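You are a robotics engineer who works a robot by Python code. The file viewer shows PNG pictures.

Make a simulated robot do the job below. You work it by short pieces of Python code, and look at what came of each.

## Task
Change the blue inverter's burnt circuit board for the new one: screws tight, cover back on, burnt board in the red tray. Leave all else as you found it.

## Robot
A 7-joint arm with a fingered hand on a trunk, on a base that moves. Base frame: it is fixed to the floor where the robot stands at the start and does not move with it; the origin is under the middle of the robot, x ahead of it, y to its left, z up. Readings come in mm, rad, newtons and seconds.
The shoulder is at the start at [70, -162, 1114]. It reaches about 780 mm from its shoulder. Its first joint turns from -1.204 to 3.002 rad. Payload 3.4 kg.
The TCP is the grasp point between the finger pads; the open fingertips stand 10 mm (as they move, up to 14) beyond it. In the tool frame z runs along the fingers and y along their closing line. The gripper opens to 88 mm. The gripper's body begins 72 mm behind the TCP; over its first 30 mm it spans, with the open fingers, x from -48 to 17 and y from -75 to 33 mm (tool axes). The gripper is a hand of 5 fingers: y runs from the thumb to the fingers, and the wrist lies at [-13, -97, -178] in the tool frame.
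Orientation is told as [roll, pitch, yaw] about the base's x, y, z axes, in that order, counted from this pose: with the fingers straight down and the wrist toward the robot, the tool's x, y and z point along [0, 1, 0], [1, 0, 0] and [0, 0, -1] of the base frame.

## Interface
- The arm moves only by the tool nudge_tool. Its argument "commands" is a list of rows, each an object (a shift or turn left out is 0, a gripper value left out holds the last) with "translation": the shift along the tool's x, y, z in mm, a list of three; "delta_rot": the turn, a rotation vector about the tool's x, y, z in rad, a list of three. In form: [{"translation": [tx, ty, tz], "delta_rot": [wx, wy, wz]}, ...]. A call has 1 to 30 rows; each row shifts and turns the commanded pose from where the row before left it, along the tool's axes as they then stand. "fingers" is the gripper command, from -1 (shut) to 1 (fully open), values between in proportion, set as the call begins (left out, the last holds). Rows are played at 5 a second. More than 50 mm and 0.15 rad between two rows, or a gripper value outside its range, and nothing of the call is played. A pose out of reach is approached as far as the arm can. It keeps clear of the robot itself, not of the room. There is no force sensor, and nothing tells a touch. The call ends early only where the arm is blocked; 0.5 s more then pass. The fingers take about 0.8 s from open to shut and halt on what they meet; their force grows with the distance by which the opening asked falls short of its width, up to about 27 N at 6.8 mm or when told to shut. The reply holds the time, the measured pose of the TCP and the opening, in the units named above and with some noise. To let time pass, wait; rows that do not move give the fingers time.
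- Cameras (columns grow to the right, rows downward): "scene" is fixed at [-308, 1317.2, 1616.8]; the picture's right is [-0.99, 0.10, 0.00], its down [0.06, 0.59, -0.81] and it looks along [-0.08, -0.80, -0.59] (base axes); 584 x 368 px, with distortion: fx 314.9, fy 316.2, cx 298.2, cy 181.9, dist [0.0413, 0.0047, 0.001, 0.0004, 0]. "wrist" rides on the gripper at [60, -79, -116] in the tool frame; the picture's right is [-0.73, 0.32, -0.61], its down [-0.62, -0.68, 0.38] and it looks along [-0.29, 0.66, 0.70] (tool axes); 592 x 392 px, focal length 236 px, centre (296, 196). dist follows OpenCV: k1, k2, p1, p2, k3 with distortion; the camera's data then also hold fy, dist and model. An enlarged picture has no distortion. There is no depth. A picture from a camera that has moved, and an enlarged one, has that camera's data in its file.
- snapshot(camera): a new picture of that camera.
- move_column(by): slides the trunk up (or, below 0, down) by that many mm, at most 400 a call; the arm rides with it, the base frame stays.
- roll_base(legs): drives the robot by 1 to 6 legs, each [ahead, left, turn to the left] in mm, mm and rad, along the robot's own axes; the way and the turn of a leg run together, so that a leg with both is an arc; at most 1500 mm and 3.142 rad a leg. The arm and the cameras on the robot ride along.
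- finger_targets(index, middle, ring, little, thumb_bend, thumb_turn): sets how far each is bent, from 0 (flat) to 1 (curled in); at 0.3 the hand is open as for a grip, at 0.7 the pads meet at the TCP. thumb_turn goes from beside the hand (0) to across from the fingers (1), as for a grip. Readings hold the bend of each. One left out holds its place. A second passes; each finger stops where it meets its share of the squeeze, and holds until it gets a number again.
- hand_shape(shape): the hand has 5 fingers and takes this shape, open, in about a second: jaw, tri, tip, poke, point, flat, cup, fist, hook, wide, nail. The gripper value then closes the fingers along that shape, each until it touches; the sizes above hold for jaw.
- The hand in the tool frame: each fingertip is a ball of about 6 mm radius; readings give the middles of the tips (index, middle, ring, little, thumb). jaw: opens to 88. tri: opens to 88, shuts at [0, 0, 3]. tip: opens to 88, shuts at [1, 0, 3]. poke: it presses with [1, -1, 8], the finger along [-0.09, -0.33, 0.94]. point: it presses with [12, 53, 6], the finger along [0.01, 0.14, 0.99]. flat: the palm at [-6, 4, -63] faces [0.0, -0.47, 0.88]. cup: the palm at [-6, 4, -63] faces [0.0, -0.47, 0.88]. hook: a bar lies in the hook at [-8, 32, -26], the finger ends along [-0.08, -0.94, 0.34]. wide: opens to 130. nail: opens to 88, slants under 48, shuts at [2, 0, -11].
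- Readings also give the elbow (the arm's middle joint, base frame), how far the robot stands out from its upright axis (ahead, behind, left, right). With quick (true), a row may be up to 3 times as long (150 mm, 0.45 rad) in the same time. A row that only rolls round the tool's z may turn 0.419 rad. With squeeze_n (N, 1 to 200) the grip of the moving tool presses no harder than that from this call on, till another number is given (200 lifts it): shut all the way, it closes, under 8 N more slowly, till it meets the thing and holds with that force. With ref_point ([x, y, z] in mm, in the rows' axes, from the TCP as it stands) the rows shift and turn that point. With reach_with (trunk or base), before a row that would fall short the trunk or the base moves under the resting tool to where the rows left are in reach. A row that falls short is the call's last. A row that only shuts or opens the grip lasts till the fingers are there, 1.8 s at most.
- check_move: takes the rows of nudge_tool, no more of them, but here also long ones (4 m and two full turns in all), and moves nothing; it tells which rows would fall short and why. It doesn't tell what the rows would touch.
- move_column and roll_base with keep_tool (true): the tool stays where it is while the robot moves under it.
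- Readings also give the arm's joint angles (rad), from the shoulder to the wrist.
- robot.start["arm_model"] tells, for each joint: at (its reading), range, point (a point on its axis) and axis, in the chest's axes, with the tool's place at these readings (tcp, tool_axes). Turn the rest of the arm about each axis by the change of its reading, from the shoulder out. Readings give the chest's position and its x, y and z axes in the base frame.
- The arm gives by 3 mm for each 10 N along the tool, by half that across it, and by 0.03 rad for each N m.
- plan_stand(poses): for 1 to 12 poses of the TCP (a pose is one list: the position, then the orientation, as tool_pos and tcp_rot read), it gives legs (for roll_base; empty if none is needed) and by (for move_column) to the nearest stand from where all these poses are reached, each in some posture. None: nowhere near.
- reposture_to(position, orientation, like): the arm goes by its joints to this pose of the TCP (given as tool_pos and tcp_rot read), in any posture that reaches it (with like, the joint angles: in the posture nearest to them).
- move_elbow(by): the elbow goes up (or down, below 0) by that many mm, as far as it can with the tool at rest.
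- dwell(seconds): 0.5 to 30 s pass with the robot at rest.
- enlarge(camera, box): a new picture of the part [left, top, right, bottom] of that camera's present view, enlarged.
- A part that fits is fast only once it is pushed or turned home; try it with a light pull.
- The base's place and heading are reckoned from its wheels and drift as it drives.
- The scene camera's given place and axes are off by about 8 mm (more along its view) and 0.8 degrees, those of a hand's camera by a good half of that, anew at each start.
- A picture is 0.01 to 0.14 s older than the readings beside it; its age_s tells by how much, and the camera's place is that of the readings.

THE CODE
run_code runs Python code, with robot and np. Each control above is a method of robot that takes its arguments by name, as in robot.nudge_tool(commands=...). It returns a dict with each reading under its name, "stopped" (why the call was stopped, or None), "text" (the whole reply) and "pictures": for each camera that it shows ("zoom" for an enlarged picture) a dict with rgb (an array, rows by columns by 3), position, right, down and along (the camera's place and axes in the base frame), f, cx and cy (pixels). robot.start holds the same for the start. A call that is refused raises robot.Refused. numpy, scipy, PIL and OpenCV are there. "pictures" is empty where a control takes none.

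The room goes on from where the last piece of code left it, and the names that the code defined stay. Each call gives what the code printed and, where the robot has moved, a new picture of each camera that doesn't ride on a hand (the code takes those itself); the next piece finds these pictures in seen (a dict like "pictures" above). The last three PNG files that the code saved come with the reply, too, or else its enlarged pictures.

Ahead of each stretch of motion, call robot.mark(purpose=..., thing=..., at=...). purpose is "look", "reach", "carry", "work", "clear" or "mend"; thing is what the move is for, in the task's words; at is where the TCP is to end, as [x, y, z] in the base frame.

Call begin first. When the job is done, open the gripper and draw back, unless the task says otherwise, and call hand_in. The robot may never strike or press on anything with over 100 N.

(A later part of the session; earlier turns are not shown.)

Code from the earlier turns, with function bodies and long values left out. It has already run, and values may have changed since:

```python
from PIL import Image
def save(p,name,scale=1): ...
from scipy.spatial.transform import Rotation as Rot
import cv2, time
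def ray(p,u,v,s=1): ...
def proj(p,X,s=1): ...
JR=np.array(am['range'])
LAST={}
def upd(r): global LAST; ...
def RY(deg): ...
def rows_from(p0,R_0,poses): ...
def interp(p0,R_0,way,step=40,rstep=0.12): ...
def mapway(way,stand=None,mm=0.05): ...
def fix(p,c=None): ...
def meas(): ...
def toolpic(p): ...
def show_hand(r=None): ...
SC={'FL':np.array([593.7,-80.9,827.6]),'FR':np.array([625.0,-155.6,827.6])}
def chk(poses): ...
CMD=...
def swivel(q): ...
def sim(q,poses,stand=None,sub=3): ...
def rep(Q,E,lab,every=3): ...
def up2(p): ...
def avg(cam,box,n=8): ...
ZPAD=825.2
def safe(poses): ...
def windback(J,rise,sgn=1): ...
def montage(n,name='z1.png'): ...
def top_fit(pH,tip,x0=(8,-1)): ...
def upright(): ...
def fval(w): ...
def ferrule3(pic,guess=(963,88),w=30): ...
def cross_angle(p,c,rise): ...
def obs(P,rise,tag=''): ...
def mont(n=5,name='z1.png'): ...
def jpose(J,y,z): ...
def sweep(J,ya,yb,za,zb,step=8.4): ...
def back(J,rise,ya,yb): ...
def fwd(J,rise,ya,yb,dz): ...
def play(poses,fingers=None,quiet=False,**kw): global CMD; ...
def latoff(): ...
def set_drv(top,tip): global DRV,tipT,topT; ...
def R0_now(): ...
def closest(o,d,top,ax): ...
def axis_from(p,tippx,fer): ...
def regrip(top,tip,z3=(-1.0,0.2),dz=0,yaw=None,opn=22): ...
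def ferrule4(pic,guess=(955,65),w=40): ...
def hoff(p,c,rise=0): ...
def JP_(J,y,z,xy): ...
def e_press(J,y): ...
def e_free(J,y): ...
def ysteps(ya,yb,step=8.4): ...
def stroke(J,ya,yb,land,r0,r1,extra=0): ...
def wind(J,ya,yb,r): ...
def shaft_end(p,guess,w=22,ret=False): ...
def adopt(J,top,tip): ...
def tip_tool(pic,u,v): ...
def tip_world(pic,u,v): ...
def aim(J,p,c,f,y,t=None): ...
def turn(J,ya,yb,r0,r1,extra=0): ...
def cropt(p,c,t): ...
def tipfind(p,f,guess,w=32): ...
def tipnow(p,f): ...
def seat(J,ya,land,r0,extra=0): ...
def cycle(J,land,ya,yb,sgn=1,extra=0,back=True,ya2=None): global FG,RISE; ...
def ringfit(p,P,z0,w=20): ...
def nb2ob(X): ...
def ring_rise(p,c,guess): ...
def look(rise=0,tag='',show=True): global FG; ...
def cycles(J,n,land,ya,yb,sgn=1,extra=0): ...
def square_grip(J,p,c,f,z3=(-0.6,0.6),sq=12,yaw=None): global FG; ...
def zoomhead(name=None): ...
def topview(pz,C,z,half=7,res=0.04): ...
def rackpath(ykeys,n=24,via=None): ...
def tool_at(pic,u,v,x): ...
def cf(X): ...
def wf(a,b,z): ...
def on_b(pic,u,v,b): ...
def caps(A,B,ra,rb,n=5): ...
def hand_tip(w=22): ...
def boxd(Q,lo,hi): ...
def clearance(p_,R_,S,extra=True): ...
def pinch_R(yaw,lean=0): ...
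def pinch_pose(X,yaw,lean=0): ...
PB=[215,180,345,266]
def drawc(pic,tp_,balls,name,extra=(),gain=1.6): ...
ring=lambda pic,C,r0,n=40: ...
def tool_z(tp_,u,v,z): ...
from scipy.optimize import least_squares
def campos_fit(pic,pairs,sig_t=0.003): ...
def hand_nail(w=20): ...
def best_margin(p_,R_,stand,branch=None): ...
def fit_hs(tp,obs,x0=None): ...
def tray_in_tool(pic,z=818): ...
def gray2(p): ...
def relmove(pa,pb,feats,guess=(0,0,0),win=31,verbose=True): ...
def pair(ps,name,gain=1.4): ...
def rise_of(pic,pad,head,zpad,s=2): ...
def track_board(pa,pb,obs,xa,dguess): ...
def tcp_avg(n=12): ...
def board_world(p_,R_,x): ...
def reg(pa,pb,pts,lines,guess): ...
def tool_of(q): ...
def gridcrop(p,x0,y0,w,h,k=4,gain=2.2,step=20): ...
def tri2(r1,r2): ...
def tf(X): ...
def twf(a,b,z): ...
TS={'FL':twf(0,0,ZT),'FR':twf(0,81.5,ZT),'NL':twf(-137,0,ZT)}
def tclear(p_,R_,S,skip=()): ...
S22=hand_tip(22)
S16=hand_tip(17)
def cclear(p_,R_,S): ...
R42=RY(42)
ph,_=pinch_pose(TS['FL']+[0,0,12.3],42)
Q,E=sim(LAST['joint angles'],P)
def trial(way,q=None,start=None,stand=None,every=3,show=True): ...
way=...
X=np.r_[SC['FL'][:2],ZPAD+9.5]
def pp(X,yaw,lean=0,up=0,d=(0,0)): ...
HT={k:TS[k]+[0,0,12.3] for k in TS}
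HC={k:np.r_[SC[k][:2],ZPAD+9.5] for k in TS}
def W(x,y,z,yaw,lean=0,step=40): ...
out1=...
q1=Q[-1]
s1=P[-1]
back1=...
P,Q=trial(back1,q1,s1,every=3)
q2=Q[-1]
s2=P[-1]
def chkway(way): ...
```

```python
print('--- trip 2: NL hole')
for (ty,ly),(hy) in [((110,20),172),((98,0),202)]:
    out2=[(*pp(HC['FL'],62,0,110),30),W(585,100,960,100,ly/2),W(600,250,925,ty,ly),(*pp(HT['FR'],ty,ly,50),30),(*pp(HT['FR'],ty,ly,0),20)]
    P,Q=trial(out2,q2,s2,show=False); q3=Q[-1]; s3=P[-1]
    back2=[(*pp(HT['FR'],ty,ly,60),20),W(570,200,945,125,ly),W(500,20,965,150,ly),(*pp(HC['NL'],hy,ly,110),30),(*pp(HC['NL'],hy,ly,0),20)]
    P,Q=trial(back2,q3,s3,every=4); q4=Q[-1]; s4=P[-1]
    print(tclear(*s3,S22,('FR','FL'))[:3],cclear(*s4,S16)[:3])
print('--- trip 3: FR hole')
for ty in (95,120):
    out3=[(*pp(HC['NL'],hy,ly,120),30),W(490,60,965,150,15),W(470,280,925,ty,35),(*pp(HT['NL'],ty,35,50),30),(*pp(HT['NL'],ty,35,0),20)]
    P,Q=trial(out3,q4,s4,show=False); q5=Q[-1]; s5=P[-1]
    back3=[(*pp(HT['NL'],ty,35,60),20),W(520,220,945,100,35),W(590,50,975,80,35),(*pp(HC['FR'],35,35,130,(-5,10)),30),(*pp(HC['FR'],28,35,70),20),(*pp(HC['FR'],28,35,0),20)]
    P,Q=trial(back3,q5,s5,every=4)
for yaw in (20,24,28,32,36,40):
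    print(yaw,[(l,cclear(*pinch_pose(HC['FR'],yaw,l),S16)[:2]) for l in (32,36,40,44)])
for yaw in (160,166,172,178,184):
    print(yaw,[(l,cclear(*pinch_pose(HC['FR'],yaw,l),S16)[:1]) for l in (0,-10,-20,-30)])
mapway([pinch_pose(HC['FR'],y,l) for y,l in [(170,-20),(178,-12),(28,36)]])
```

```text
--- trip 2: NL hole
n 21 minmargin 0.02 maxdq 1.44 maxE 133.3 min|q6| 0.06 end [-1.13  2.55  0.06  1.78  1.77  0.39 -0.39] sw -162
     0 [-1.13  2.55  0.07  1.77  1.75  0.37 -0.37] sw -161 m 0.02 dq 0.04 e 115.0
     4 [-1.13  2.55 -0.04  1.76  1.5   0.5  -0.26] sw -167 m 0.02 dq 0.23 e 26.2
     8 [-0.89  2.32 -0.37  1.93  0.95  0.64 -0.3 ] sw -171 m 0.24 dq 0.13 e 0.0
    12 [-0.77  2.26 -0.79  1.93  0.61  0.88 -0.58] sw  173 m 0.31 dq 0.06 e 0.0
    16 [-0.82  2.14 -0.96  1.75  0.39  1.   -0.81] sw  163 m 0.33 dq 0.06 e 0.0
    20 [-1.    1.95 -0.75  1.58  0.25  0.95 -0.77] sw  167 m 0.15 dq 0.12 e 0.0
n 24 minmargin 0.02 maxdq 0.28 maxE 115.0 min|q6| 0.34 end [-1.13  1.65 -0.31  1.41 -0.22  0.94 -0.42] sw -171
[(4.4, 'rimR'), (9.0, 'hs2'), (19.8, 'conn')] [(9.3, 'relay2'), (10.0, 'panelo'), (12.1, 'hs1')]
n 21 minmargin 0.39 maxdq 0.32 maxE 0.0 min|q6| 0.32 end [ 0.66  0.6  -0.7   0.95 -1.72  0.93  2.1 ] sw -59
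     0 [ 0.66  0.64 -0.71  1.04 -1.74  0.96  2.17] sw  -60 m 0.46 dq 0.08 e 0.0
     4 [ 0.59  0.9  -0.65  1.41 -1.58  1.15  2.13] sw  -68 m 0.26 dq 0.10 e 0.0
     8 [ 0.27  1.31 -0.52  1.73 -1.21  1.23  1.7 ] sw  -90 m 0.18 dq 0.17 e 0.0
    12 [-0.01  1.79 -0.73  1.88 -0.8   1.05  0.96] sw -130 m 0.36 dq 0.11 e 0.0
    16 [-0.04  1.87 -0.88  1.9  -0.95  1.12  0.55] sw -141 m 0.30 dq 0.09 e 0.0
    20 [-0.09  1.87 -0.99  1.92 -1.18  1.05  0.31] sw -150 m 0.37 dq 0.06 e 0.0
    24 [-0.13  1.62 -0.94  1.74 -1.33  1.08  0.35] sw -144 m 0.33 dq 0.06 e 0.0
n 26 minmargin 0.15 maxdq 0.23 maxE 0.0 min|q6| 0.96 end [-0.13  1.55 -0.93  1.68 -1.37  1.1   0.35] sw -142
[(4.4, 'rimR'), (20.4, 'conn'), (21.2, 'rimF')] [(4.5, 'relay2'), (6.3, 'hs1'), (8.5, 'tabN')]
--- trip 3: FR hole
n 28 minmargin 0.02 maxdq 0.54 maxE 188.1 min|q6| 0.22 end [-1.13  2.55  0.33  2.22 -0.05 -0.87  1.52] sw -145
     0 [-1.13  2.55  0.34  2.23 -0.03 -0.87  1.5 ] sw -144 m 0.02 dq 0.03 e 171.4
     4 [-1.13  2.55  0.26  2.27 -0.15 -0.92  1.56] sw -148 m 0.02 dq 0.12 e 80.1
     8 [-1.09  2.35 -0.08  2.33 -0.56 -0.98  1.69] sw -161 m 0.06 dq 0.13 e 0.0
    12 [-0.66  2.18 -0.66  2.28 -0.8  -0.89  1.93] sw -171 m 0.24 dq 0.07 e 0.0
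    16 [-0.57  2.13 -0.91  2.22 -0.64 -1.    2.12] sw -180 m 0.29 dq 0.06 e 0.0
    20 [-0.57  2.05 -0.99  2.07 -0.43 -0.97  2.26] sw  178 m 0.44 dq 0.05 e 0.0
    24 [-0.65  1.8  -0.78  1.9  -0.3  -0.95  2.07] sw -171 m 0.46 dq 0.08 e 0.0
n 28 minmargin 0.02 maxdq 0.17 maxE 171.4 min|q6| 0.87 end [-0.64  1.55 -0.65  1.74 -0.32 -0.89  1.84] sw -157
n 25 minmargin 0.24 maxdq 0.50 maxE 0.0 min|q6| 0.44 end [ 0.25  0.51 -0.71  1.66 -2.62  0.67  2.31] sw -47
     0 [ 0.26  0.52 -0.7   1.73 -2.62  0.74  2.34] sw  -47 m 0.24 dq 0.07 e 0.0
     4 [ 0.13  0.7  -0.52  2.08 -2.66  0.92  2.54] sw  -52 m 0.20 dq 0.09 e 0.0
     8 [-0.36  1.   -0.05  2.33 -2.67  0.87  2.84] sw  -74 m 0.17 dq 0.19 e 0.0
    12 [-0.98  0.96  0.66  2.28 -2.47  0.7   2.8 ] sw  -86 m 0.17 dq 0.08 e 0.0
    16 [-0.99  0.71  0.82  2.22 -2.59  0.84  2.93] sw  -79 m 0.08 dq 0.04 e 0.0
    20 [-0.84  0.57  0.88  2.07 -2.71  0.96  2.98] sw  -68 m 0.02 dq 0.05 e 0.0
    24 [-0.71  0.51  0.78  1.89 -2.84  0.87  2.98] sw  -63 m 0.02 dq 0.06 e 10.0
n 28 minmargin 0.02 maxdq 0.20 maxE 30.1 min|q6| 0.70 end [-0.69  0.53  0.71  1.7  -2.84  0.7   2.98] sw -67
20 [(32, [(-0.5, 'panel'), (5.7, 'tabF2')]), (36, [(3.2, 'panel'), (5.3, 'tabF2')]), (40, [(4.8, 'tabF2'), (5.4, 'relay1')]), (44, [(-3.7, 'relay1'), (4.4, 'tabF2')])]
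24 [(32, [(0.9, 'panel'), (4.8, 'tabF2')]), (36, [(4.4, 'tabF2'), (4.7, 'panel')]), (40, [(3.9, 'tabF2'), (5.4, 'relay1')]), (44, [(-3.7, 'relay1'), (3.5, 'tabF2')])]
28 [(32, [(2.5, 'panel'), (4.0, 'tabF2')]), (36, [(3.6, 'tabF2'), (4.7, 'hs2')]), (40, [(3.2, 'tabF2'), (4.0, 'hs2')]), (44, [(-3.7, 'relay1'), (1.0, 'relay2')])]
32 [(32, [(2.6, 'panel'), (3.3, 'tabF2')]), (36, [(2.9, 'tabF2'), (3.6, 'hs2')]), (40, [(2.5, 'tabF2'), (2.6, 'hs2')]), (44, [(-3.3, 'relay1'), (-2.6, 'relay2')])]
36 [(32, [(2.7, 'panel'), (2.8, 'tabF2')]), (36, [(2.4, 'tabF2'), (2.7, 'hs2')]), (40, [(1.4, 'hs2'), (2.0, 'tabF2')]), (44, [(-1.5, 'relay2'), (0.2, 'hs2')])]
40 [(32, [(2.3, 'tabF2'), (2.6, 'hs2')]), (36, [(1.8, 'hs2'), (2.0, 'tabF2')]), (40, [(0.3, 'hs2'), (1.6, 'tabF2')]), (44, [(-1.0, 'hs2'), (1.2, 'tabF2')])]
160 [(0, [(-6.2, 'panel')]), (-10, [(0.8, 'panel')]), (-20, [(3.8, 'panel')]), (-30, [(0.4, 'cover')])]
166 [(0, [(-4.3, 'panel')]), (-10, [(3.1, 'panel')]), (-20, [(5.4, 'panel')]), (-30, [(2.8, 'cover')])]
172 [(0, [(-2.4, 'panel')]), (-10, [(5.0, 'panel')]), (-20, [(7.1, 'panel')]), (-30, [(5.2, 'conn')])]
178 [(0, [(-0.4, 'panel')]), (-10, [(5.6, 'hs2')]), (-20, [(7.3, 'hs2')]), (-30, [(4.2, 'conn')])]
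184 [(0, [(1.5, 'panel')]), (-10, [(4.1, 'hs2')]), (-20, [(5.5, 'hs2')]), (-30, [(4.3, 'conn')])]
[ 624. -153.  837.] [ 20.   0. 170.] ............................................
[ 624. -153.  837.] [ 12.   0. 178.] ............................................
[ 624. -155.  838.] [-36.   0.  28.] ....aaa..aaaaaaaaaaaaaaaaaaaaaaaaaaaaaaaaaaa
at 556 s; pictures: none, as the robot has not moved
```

```python
robot.mark(purpose='reach',thing='screw',at=[float(v) for v in pp(HT['FL'],90)[0]])
r=upd(robot.hand_shape(shape='tip')); show_hand()
way=[W(541,-125,972,112,0,25),W(550,60,972,108),W(575,260,930,100),(*pp(HT['FL'],92,0,70,(-3,-15)),35),(*pp(HT['FL'],90,0,42),20),(*pp(HT['FL'],90,0,32),10)]
P=interp(*CMD,way); safe(P); r=play(P,fingers=fval(20)); show_hand()
w=robot.snapshot(camera='wrist')['pictures']['wrist']; save(w,'w.png',2)
k1=avg('wrist',PB,6); save(k1,'k.png',2)
```

```text
bend [0.31, 0.92, 0.95, 0.96, 0.3, 0.97] tips [[1.4, 48.8, 2.3], [-7.7, -3.2, -38.0], [-20.7, -6.2, -46.4], [-30.1, -6.4, -51.0], [0.1, -50.4, 0.7]] w 82.9
t 561.3 pos [601.2, 405.9, 848.7] err [-2.63  0.37 -4.6 ] [ 0.41 -0.57  0.98] w 20.6 q [0.871, 0.55, -1.072, 0.977, -1.731, 0.747, 2.498] h 1274.1
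 bend [0.61, 0.93, 0.95, 0.96, 0.61, 1.0] tips [[0.6, 15.8, 2.3], [-6.8, -3.2, -38.5], [-20.7, -6.2, -46.4], [-30.1, -6.5, -50.9], [-0.5, -16.3, 1.3]] w 20.6
at 561 s; pictures: scene, w.png, k.png
```

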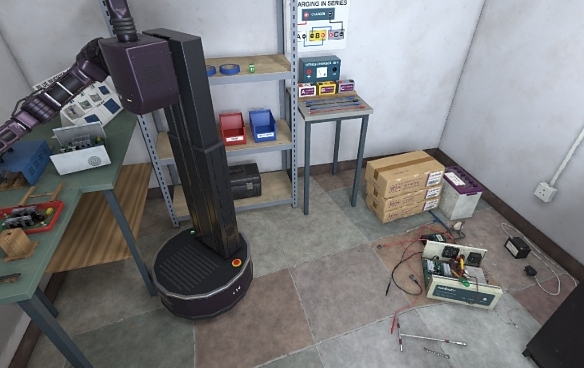

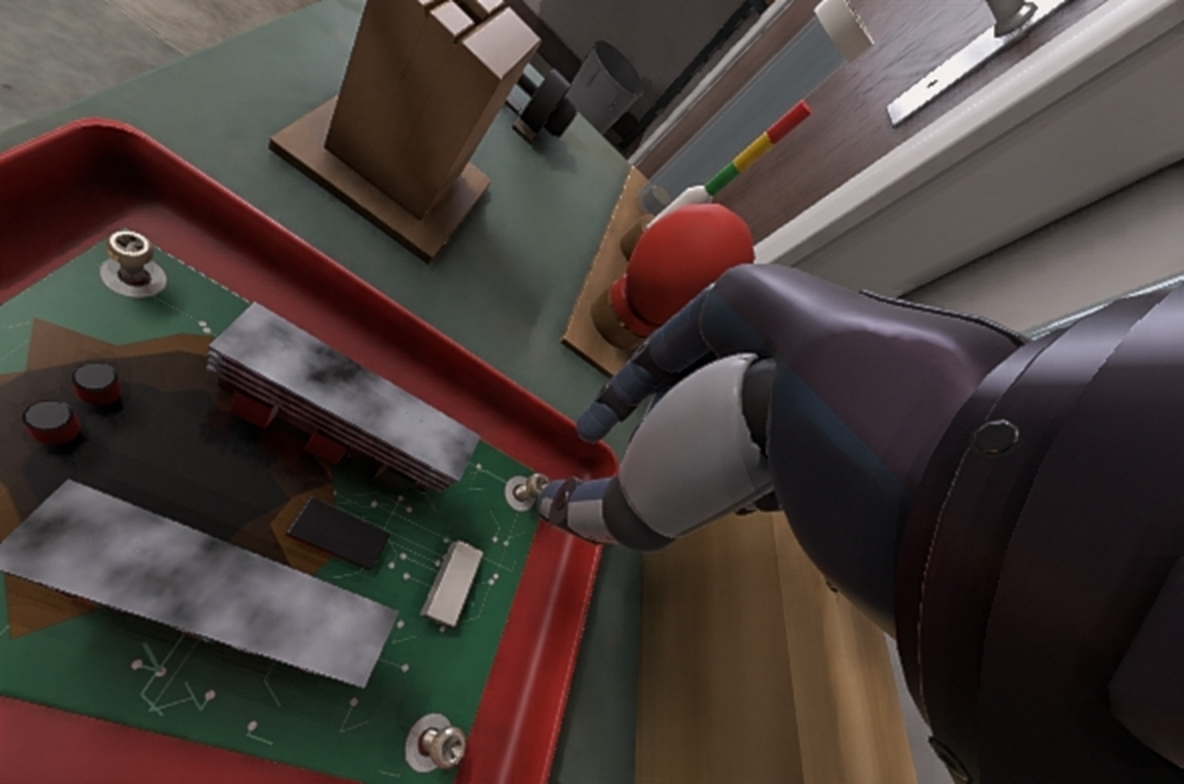

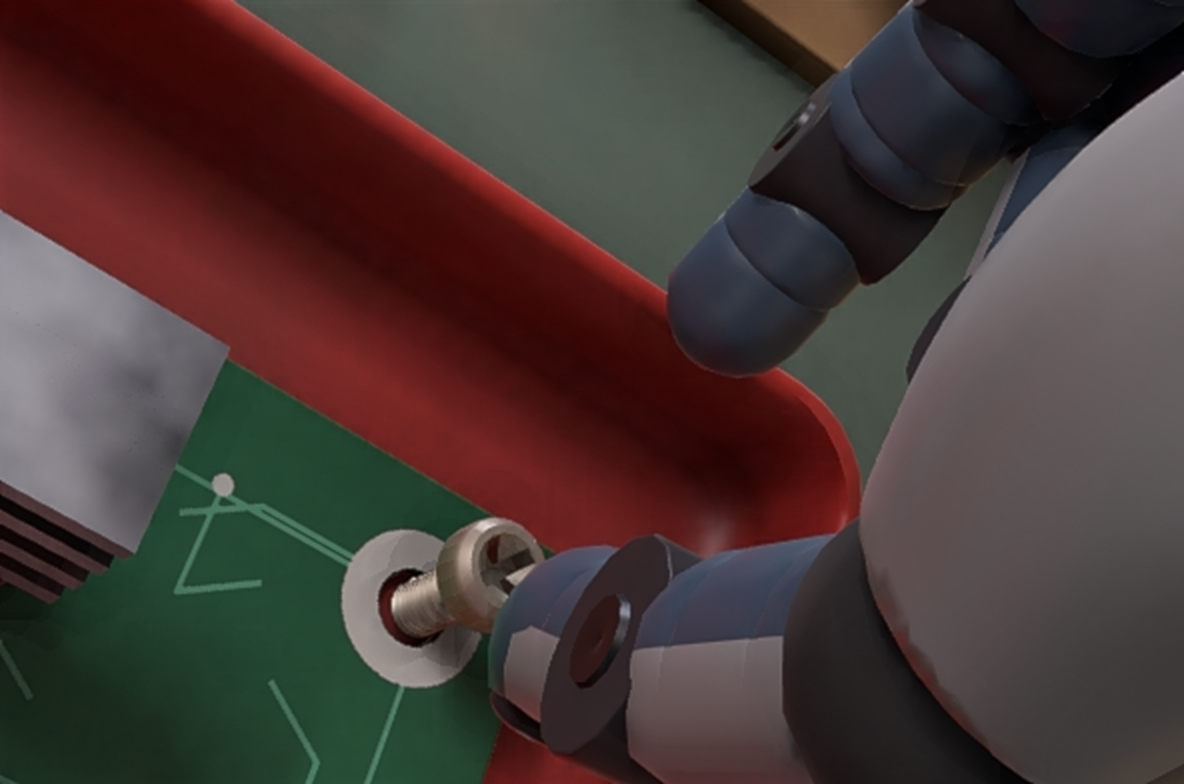

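```python
def fit_hs(tp,obs,x0=None,extra=None,quiet=False):
    M={'1NL':(34.2,34.1,0),'1NR':(34.2,18,0),'1FL':(-34.2,34.1,0),'1FR':(-34.2,18,0),'2NL':(34.2,-18,0),'2NR':(34.2,-34.1,0),'2FL':(-34.2,-18,0),'2FR':(-34.2,-34.1,0),
       'pNL':(68.5,40.75,34.8),'pFL':(-68.5,40.75,34.8),'pFR':(-68.5,-40.75,34.8),'cNL':(80.5,52.7,34.8),'cNR':(80.5,-52.7,34.8),'cFL':(-80.5,52.7,34.8),'cFR':(-80.5,-52.7,34.8)}
    def res(x):
        Rr=Rot.from_rotvec(x[3:]).as_matrix()
        o=[proj(tp,x[:3]+Rr@np.array(M[k]),2)-np.array(px) for k,px in obs.items()]
        if extra: o+=[(proj(t2,x[:3]+Rr@np.array(M[k]),2)-np.array(px))*0.5 for t2,k,px in extra]
        return np.concatenate(o)
    s=least_squares(res,np.zeros(6) if x0 is None else x0)
    if not quiet: print('board in tool',s.x[:3],np.degrees(s.x[3:]),'res',s.fun.round(1))
    return s.x
BM={'NL':np.array((68.5,40.75,34.8)),'FL':np.array((-68.5,40.75,34.8)),'FR':np.array((-68.5,-40.75,34.8))}
tk=toolpic(k1)
xk=fit_hs(toolpic(w),{'pNL':(133,277),'pFR':(431,742),'1NL':(254,303),'1NR':(211,345),'1FL':(481,437),'2NL':(68,479),'2FL':(398,611),'2FR':(364,686)},np.array([68,-40,7,0,0,0.]),extra=[(tk,'pFL',(416,608)),(tk,'1FL',(231,347)),(tk,'1FR',(135,552))])
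Rr=Rot.from_rotvec(xk[3:]).as_matrix(); pad=xk[:3]+Rr@BM['FL']; upv=-Rr[:,2]; print('pad in tool',pad,'up',upv,'up by readings',meas()[1].T@[0,0,1])
def circ(C,ax,r,n=48):
    a=np.cross(ax,[0.3,1,0.1]); a/=np.linalg.norm(a); b=np.cross(ax,a); t=np.linspace(0,2*np.pi,n,endpoint=False); return C+r*(np.outer(np.cos(t),a)+np.outer(np.sin(t),b))
def screw_pts(top,ax):
    """top: centre of the head's top face; ax: unit vector from tip to head"""
    return np.vstack([circ(top,ax,3.85),circ(top-ax*0.9,ax,4.75),circ(top-ax*3.78,ax,4.75),circ(top-ax*15.1,ax,2.5,24),circ(top-ax*15.78,ax,1.85,24)])
def overlay(pic,pts,name=None,gain=1.5,box=None,k=2,balls=()):
    tp=toolpic(pic); im=np.ascontiguousarray(np.clip(cv2.resize(up2(pic),None,fx=k,fy=k,interpolation=cv2.INTER_CUBIC)*gain,0,255).astype(np.uint8))
    for X in pts:
        u,v=(proj(tp,X,2)+0.5)*k-0.5; cv2.circle(im,(int(round(u)),int(round(v))),1,(255,255,0),-1)
    for B,r0 in balls:
        d=B-np.array(tp['position']); d/=np.linalg.norm(d)
        for X in circ(B,d,r0): u,v=(proj(tp,X,2)+0.5)*k-0.5; cv2.circle(im,(int(round(u)),int(round(v))),1,(0,255,255),-1)
    if box: im=im[box[1]*k:box[3]*k,box[0]*k:box[2]*k]
    if name: Image.fromarray(im).save(name)
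    return im
top=pad+upv*14.2
overlay(k1,np.vstack([screw_pts(top,upv),circ(pad,upv,7),circ(pad,upv,3.15)]),'o.png',box=(300,200,900,760),balls=[(np.array([1.9,15.8,2.5]),6),(np.array([1.4,-16.6,2.2]),6)])
```

```text
board in tool [ 62.17 -50.2    6.06] [ 0.4   0.63 -7.46] res [ 1.9  0.1 -0.7  0.3  0.7 -0.9 -2.4  0.8 -0.  -0.7  0.3 -0.2  1.7  0.2  0.5  1.  -0.8 -0.3 -0.3 -0.4 -0.2  0.2]
pad in tool [-0.09 -1.16 41.9 ] up [-0.01  0.01 -1.  ] up by readings [-0.01  0.01 -1.  ]
at 561 s; pictures: o.png
```

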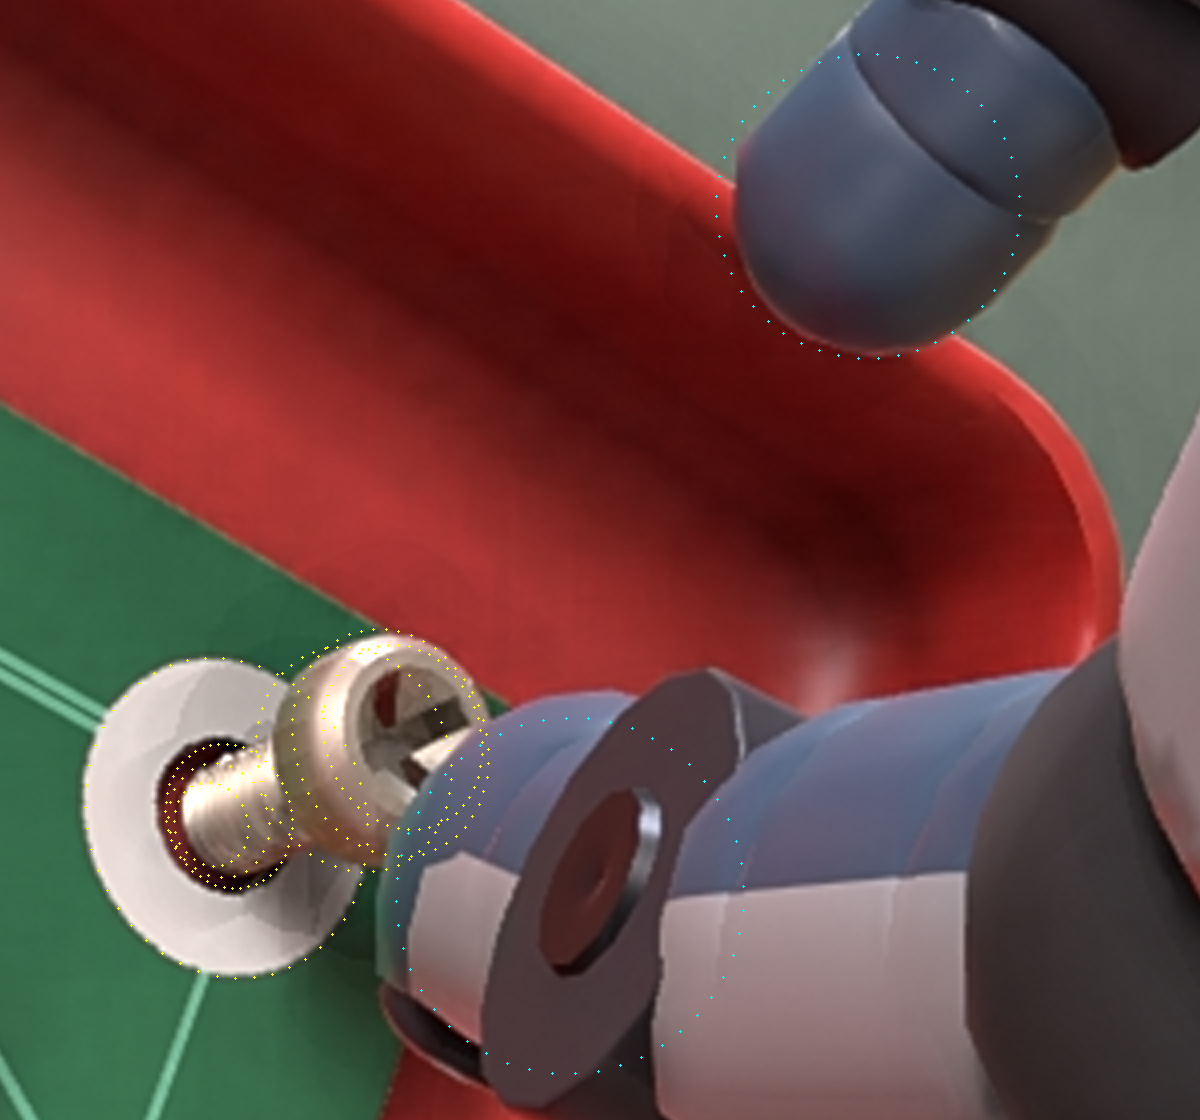

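```python
PINP=np.array([1.4,0.0,2.9])
FULL=[0,0,592,392]
def wfull(n=4):
    ps=[robot.snapshot(camera='wrist')['pictures']['wrist'] for _ in range(n)]; q=dict(ps[-1]); q['rgb']=np.mean([np.asarray(p['rgb'],np.float32) for p in ps],0); return q
def projN(p,X,s=2):
    q=X-np.array(p['position']); z=q@np.array(p['along'])
    return np.stack([(p['cx']+p['f']*(q@np.array(p['right']))/z+0.5)*s-0.5,(p['cy']+p['f']*(q@np.array(p['down']))/z+0.5)*s-0.5],-1)
def xmul(x,P): return x[:3]+P@Rot.from_rotvec(x[3:]).as_matrix().T
def plane_patch(pic,x,C,h=6.0,res=0.25):
    g=np.arange(-h,h+1e-6,res); U,V=np.meshgrid(g,g); P=np.stack([C[0]+U,C[1]+V,np.full_like(U,C[2])],-1).reshape(-1,3)
    uv=projN(toolpic(pic),xmul(x,P),1).astype(np.float32); im=np.asarray(pic['rgb'],np.float32).mean(2)
    ok=(uv[:,0]>1).all() and (uv[:,1]>1).all() and (uv[:,0]<im.shape[1]-2).all() and (uv[:,1]<im.shape[0]-2).all()
    return cv2.remap(im,uv[:,0].reshape(U.shape),uv[:,1].reshape(U.shape),cv2.INTER_CUBIC),ok
def follow(pa,xa,pb,xg,pts,it=2,srch=4.0):
    """board pose in picture b, by matching flat patches round board points seen in picture a"""
    xb=xg.copy(); tb=toolpic(pb)
    for k in range(it):
        ob_=[]
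        for C in pts:
            A,oa=plane_patch(pa,xa,C,5.0); B,ok=plane_patch(pb,xb,C,5.0+srch)
            if not(oa and ok): continue
            m=cv2.matchTemplate(B,A,cv2.TM_CCOEFF_NORMED); _,sc,_,(u,v)=cv2.minMaxLoc(m)
            if sc<0.75 or min(u,v)<1 or max(u,v)>m.shape[0]-2: continue
            du=(m[v,u-1]-m[v,u+1])/(2*(m[v,u-1]-2*m[v,u]+m[v,u+1])); dv=(m[v-1,u]-m[v+1,u])/(2*(m[v-1,u]-2*m[v,u]+m[v+1,u]))
            d=np.array([(u+du)*0.25-srch,(v+dv)*0.25-srch,0]); ob_.append((C,projN(tb,xmul(xb,(C+d)[None]))[0]))
        Cs=np.array([o[0] for o in ob_]); uv=np.array([o[1] for o in ob_])
        s=least_squares(lambda x:np.r_[(projN(tb,xmul(x,Cs))-uv).ravel(),(x[3:]-xg[3:])/0.004],xb,loss='soft_l1',f_scale=0.4); xb=s.x; srch=1.5
    print('follow: n',len(ob_),'rms %.2f'%np.sqrt(np.mean(s.fun[:-3]**2)),'x',xb[:3],np.degrees(xb[3:])); return xb
def onboard(pic,x,u,v,zb=34.8):
    o,d=ray(toolpic(pic),u,v,2); Rr=Rot.from_rotvec(x[3:]).as_matrix(); o=(o-x[:3])@Rr; d=d@Rr; return o+d*(zb-o[2])/d[2]
def xmove(x,pa,Ra,pb,Rb):
    """board pose in the tool after the tool went from a to b"""
    Rr=Rot.from_rotvec(x[3:]).as_matrix(); return np.r_[Rb.T@(pa+Ra@x[:3]-pb),Rot.from_matrix(Rb.T@Ra@Rr).as_rotvec()]
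HSC=[np.array([sx*34.2,y,0.]) for sx in (1,-1) for y in (34.1,18,-18,-34.1)]
w1=wfull()
BPTS=HSC+[onboard(w1,xk,u,v) for u,v in [(205,327),(135,665),(160,672),(210,695),(252,726),(354,702),(404,666),(400,623),(407,576),(391,561),(494,577),(497,538),(478,467),(401,498),(374,504),(35,322),(10,634),(158,712)]]
c0=[CMD[0].copy(),CMD[1].copy()]
Rm=meas()[1]
scr=pad+np.array([-0.5,0.2,0])+upv*11.6           # pinch point on the screw, tool frame
d=Rm@(scr-PINP); print('to go',d)
tgt=CMD[0]+d+[0,0,13]
P=interp(*CMD,[(tgt+[0,0,4],CMD[1],12),(tgt,CMD[1],4)]); r=play(P)
w2=wfull(); xk2=follow(w1,xk,w2,xmove(xk,*c0,*CMD),BPTS)
k2=avg('wrist',PB,6); Rr=Rot.from_rotvec(xk2[3:]).as_matrix(); pad=xk2[:3]+Rr@BM['FL']; upv=-Rr[:,2]; print('pad',pad)
overlay(k2,np.vstack([screw_pts(pad+np.array([-0.5,0.2,0])+upv*14.2,upv),circ(pad,upv,7),circ(pad,upv,3.15)]),'o.png',box=(300,200,900,760),balls=[(np.array([1.3,16.4,3.2]),5.6)])
```

```text
to go [  2.4   -0.64 -27.38]
t 562.0 pos [602.1, 404.7, 835.8] err [-4.12 -0.18 -3.12] [ 0.41 -0.51  0.98] w 20.6 q [0.86, 0.517, -1.058, 0.897, -1.698, 0.733, 2.419] h 1274.1
follow: n 21 rms 0.41 x [ 64.41 -49.78  -7.22] [ 0.24  0.6  -7.42]
pad [ 2.11 -0.7  28.46]
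at 562 s; pictures: scene, o.png
```

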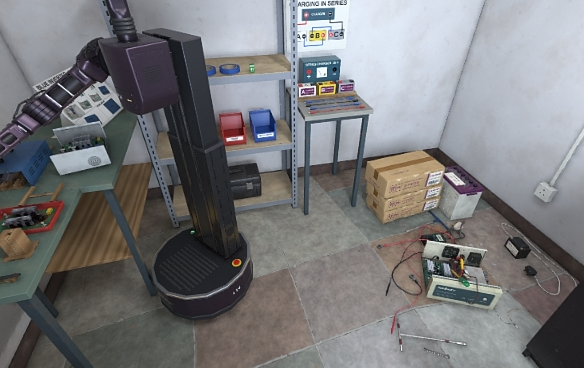

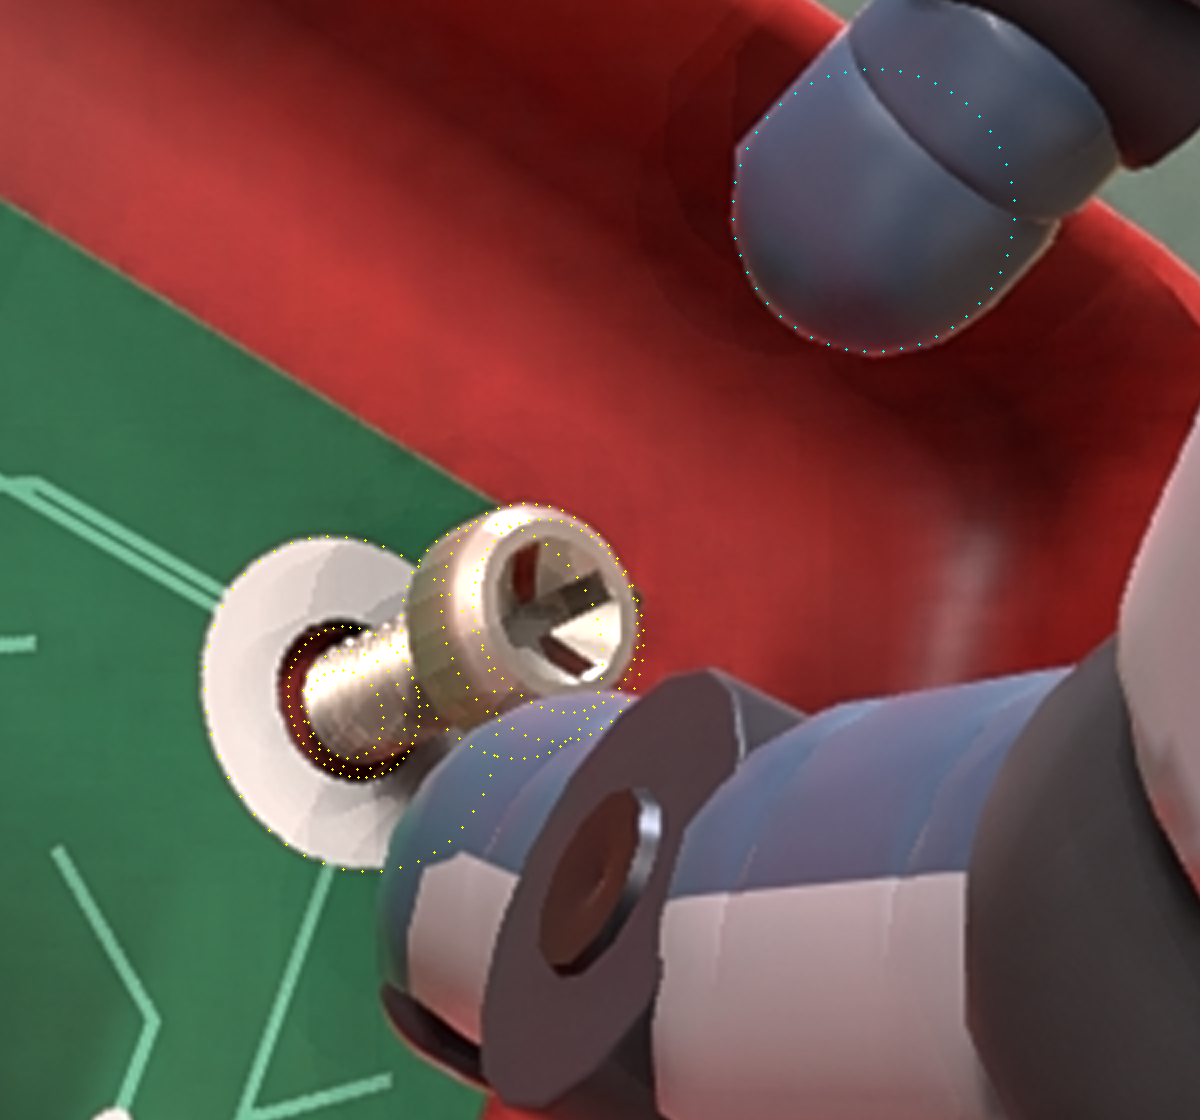

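```python
def column(by):
    r=upd(robot.move_column(by=float(by))); CMD[0]=CMD[0]+[0,0,by]; p_,R_=meas(); print('col t',r['time_s'],p_,'err',p_-CMD[0],r['joint angles'],r['chest position'][2],r['stopped']); return r
c0=[CMD[0].copy(),CMD[1].copy()]
column(-14)
w3=wfull(); xk3=follow(w2,xk2,w3,xmove(xk2,*c0,*CMD),BPTS)
k3=avg('wrist',PB,6); Rr=Rot.from_rotvec(xk3[3:]).as_matrix(); pad=xk3[:3]+Rr@BM['FL']; upv=-Rr[:,2]; print('pad',pad,'pinch pt',pad+np.array([-0.5,0.2,0])+upv*11.6)
overlay(k3,np.vstack([screw_pts(pad+np.array([-0.5,0.2,0])+upv*14.2,upv),circ(pad,upv,7),circ(pad,upv,3.15)]),'o.png',box=(300,200,900,760),balls=[(np.array([1.3,16.4,3.2]),5.6)])
```

```text
col t 562.9 [603.4 405.5 820.9] err [-2.82  0.62 -4.02] [0.862, 0.513, -1.072, 0.885, -1.682, 0.721, 2.407] 1262.9 None
follow: n 21 rms 1.12 x [ 64.26 -49.35 -21.26] [ 0.3   0.51 -7.48]
pad [ 1.94 -0.24 14.36] pinch pt [1.35 0.03 2.76]
at 563 s; pictures: scene, o.png
```

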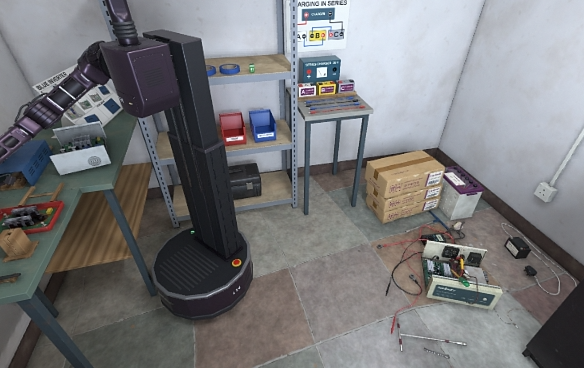

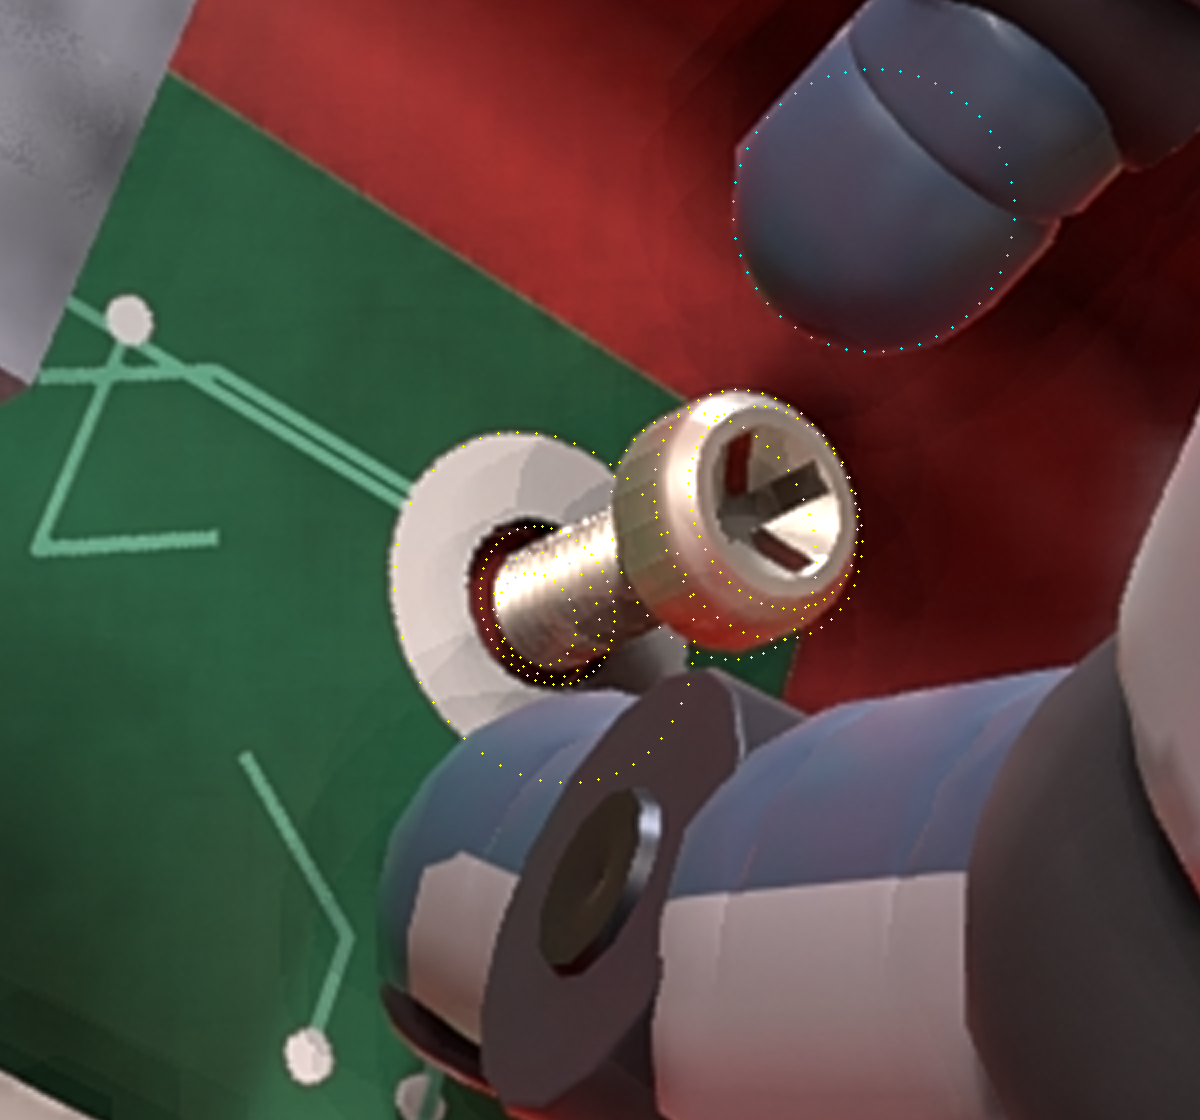

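```python
r=play([(CMD[0],CMD[1])],fingers=-1,squeeze_n=5); show_hand()
k4=avg('wrist',PB,6)
overlay(k4,np.vstack([screw_pts(pad+np.array([-0.5,0.2,0])+upv*14.2,upv),circ(pad,upv,7),circ(pad,upv,3.15)]),'o.png',box=(300,200,900,760))
```

```text
t 564.4 pos [603.1, 405.5, 821.0] err [-3.12  0.62 -3.92] [ 0.41 -0.57  0.98] w 1.8 q [0.862, 0.513, -1.072, 0.885, -1.682, 0.721, 2.409] h 1262.9
 bend [0.67, 0.96, 0.98, 0.99, 0.69, 1.0] tips [[1.3, 8.1, 4.3], [-7.8, -3.9, -43.6], [-21.3, -5.8, -49.6], [-29.9, -7.1, -55.2], [-0.5, -9.9, 2.3]] w 1.8
at 564 s; pictures: scene, o.png
```

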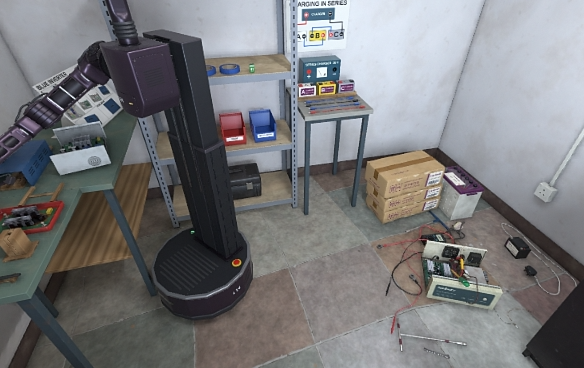

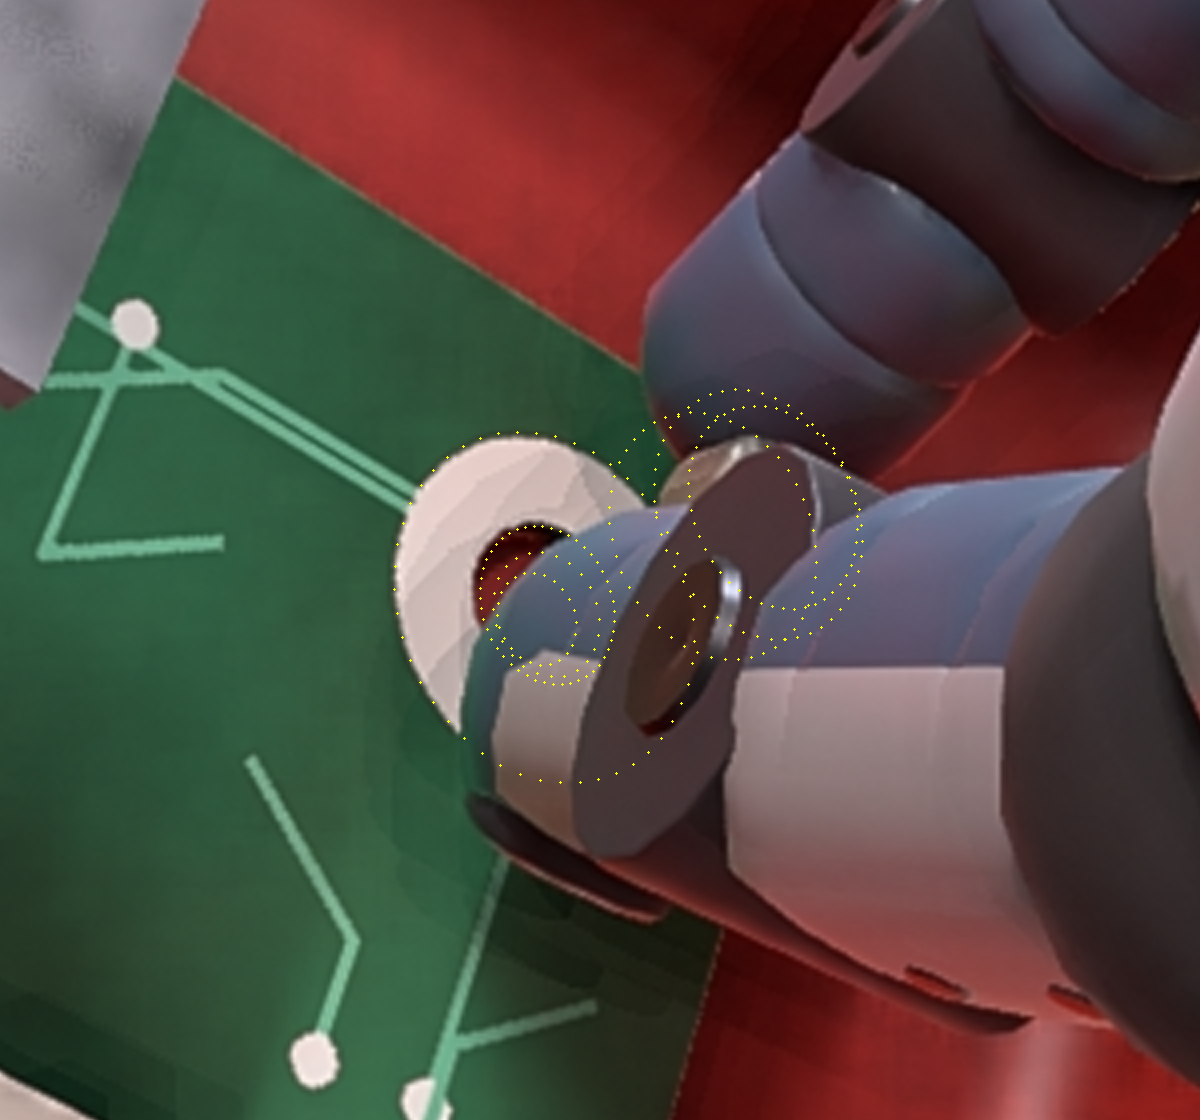

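```python
z4=avg('wrist',[262,215,310,255],10); im=np.clip(up2(z4)*2.2,0,255).astype(np.uint8); Image.fromarray(im).save('z.png')
s=avg('scene',[0,205,24,235],10); save(s,'s.png',2)
print(LAST['text'])
```

```text
time_s: 564.4
tool_pos: [603.1, 405.5, 821.0]
tcp_rot: [-0.01, -0.007, 1.588]
width: 1.8
shape: tip
bend: [0.67, 0.96, 0.98, 0.99, 0.69, 1.0]
fingertips: [[1.3, 8.1, 4.3], [-7.8, -3.9, -43.6], [-21.3, -5.8, -49.6], [-29.9, -7.1, -55.2], [-0.5, -9.9, 2.3]]
joint angles: [0.862, 0.513, -1.072, 0.885, -1.682, 0.721, 2.409]
elbow: [482.4, 97.9, 1091.5]
joints allow a turn about the tool's z of: [0.175, -0.349]
trunk travel left (down, up): [-747.0, 193.0]
robot x, y, heading: [64.1, 90.1, 0.804]
stands out: [647.0, 261.0, 261.0, 363.0]
chest position: [69.8, 91.8, 1262.9]
chest axes: [[0.6954, 0.7186, -0.0007], [-0.7186, 0.6954, 0.0015], [0.0016, -0.0005, 1.0]]
at 564 s; pictures: z.png, s.png
```

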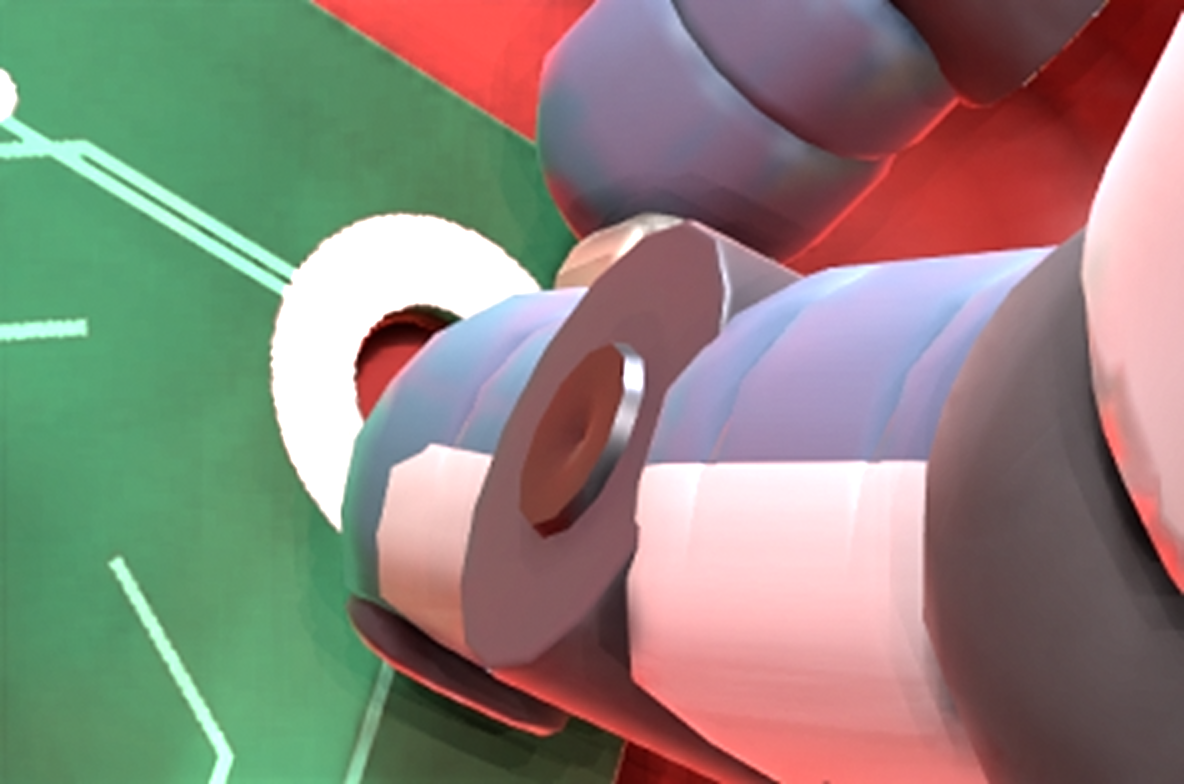

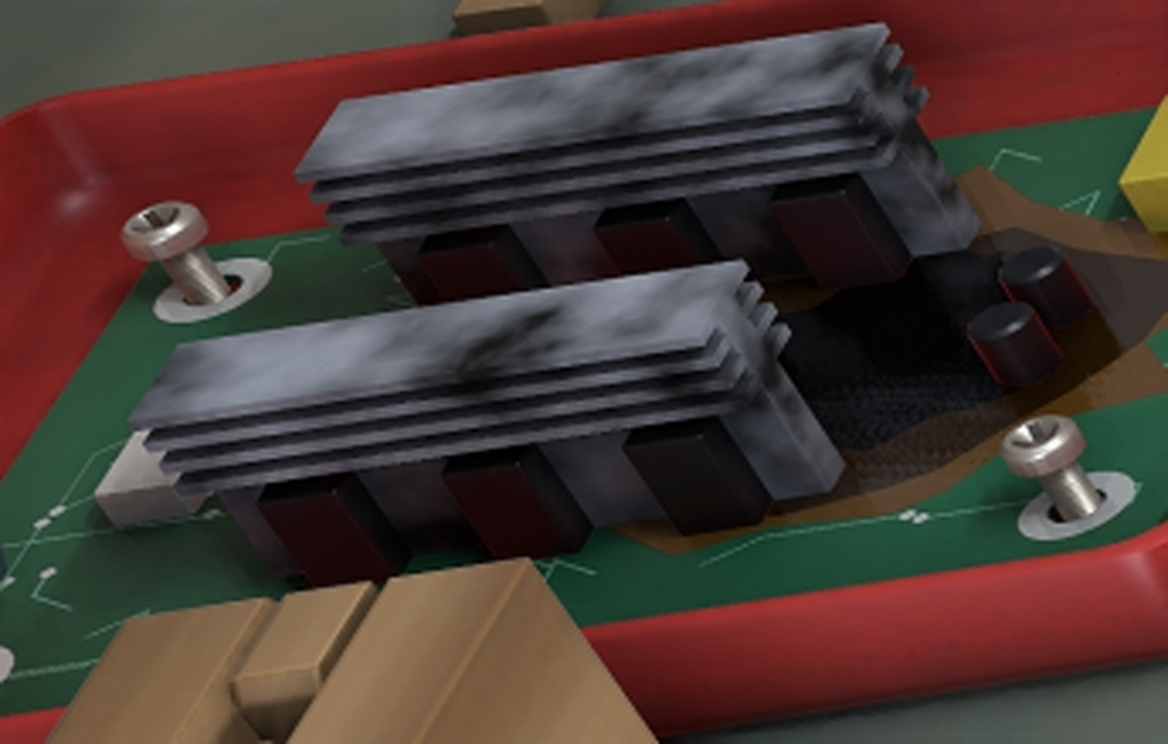

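```python
robot.mark(purpose='carry',thing='screw',at=[float(v) for v in pp(HC['FL'],62)[0]])
column(14); show_hand()
z5=avg('wrist',[240,205,318,270],8); im=np.clip(up2(z5)*1.8,0,255).astype(np.uint8); Image.fromarray(im).save('z.png')
s0=robot.snapshot(camera='scene')['pictures']['scene']; print({k:v for k,v in s0.items() if k!='rgb'})
def scene_px(X):
    f_=fix(s0); q=np.array(X,float)-f_['position']; c=np.array([q@f_['right'],q@f_['down'],q@f_['along']])
    K=np.array([[s0['f'],0,s0['cx']],[0,s0.get('fy',s0['f']),s0['cy']],[0,0,1]])
    return cv2.projectPoints(c[None],np.zeros(3),np.zeros(3),K,np.array(s0['dist'],float))[0][0,0]
for X in [(602,405,820),(590,380,850),(580,350,870),(575,330,870),(570,300,880),(560,250,900),(592,-80,835),(592,-80,880),(592,-80,920)]: print(X,scene_px(X))
```

```text
col t 565.3 [602.7 405.7 835.6] err [-3.52  0.82 -3.32] [0.864, 0.518, -1.066, 0.901, -1.695, 0.73, 2.424] 1272.8 None
 bend [0.7, 0.93, 0.95, 0.96, 0.7, 1.0] tips [[1.1, 3.8, 3.7], [-7.2, -3.1, -40.1], [-21.3, -7.1, -45.6], [-31.7, -6.8, -51.3], [0.0, -6.4, 3.2]] w 0.0
{'position': array([-308. , 1317.2, 1616.8]), 'right': array([-0.99,  0.1 ,  0.  ]), 'down': array([ 0.06,  0.59, -0.81]), 'along': array([-0.08, -0.8 , -0.59]), 'f': 314.9, 'cx': 298.2, 'cy': 181.9, 'fy': 316.2, 'dist': array([0.04, 0.  , 0.  , 0.  , 0.  ]), 'model': 'radial', 'age_s': 0.031}
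(602, 405, 820) [ -6.91 230.09]
(590, 380, 850) [ -2.81 217.96]
(580, 350, 870) [  3.19 207.27]
(575, 330, 870) [  8.69 203.32]
(570, 300, 880) [ 14.23 195.46]
(560, 250, 900) [ 23.05 182.2 ]
(592, -80, 835) [ 65.61 151.12]
(592, -80, 880) [ 61.09 142.41]
(592, -80, 920) [ 56.9  134.37]
at 565 s; pictures: scene, z.png
```

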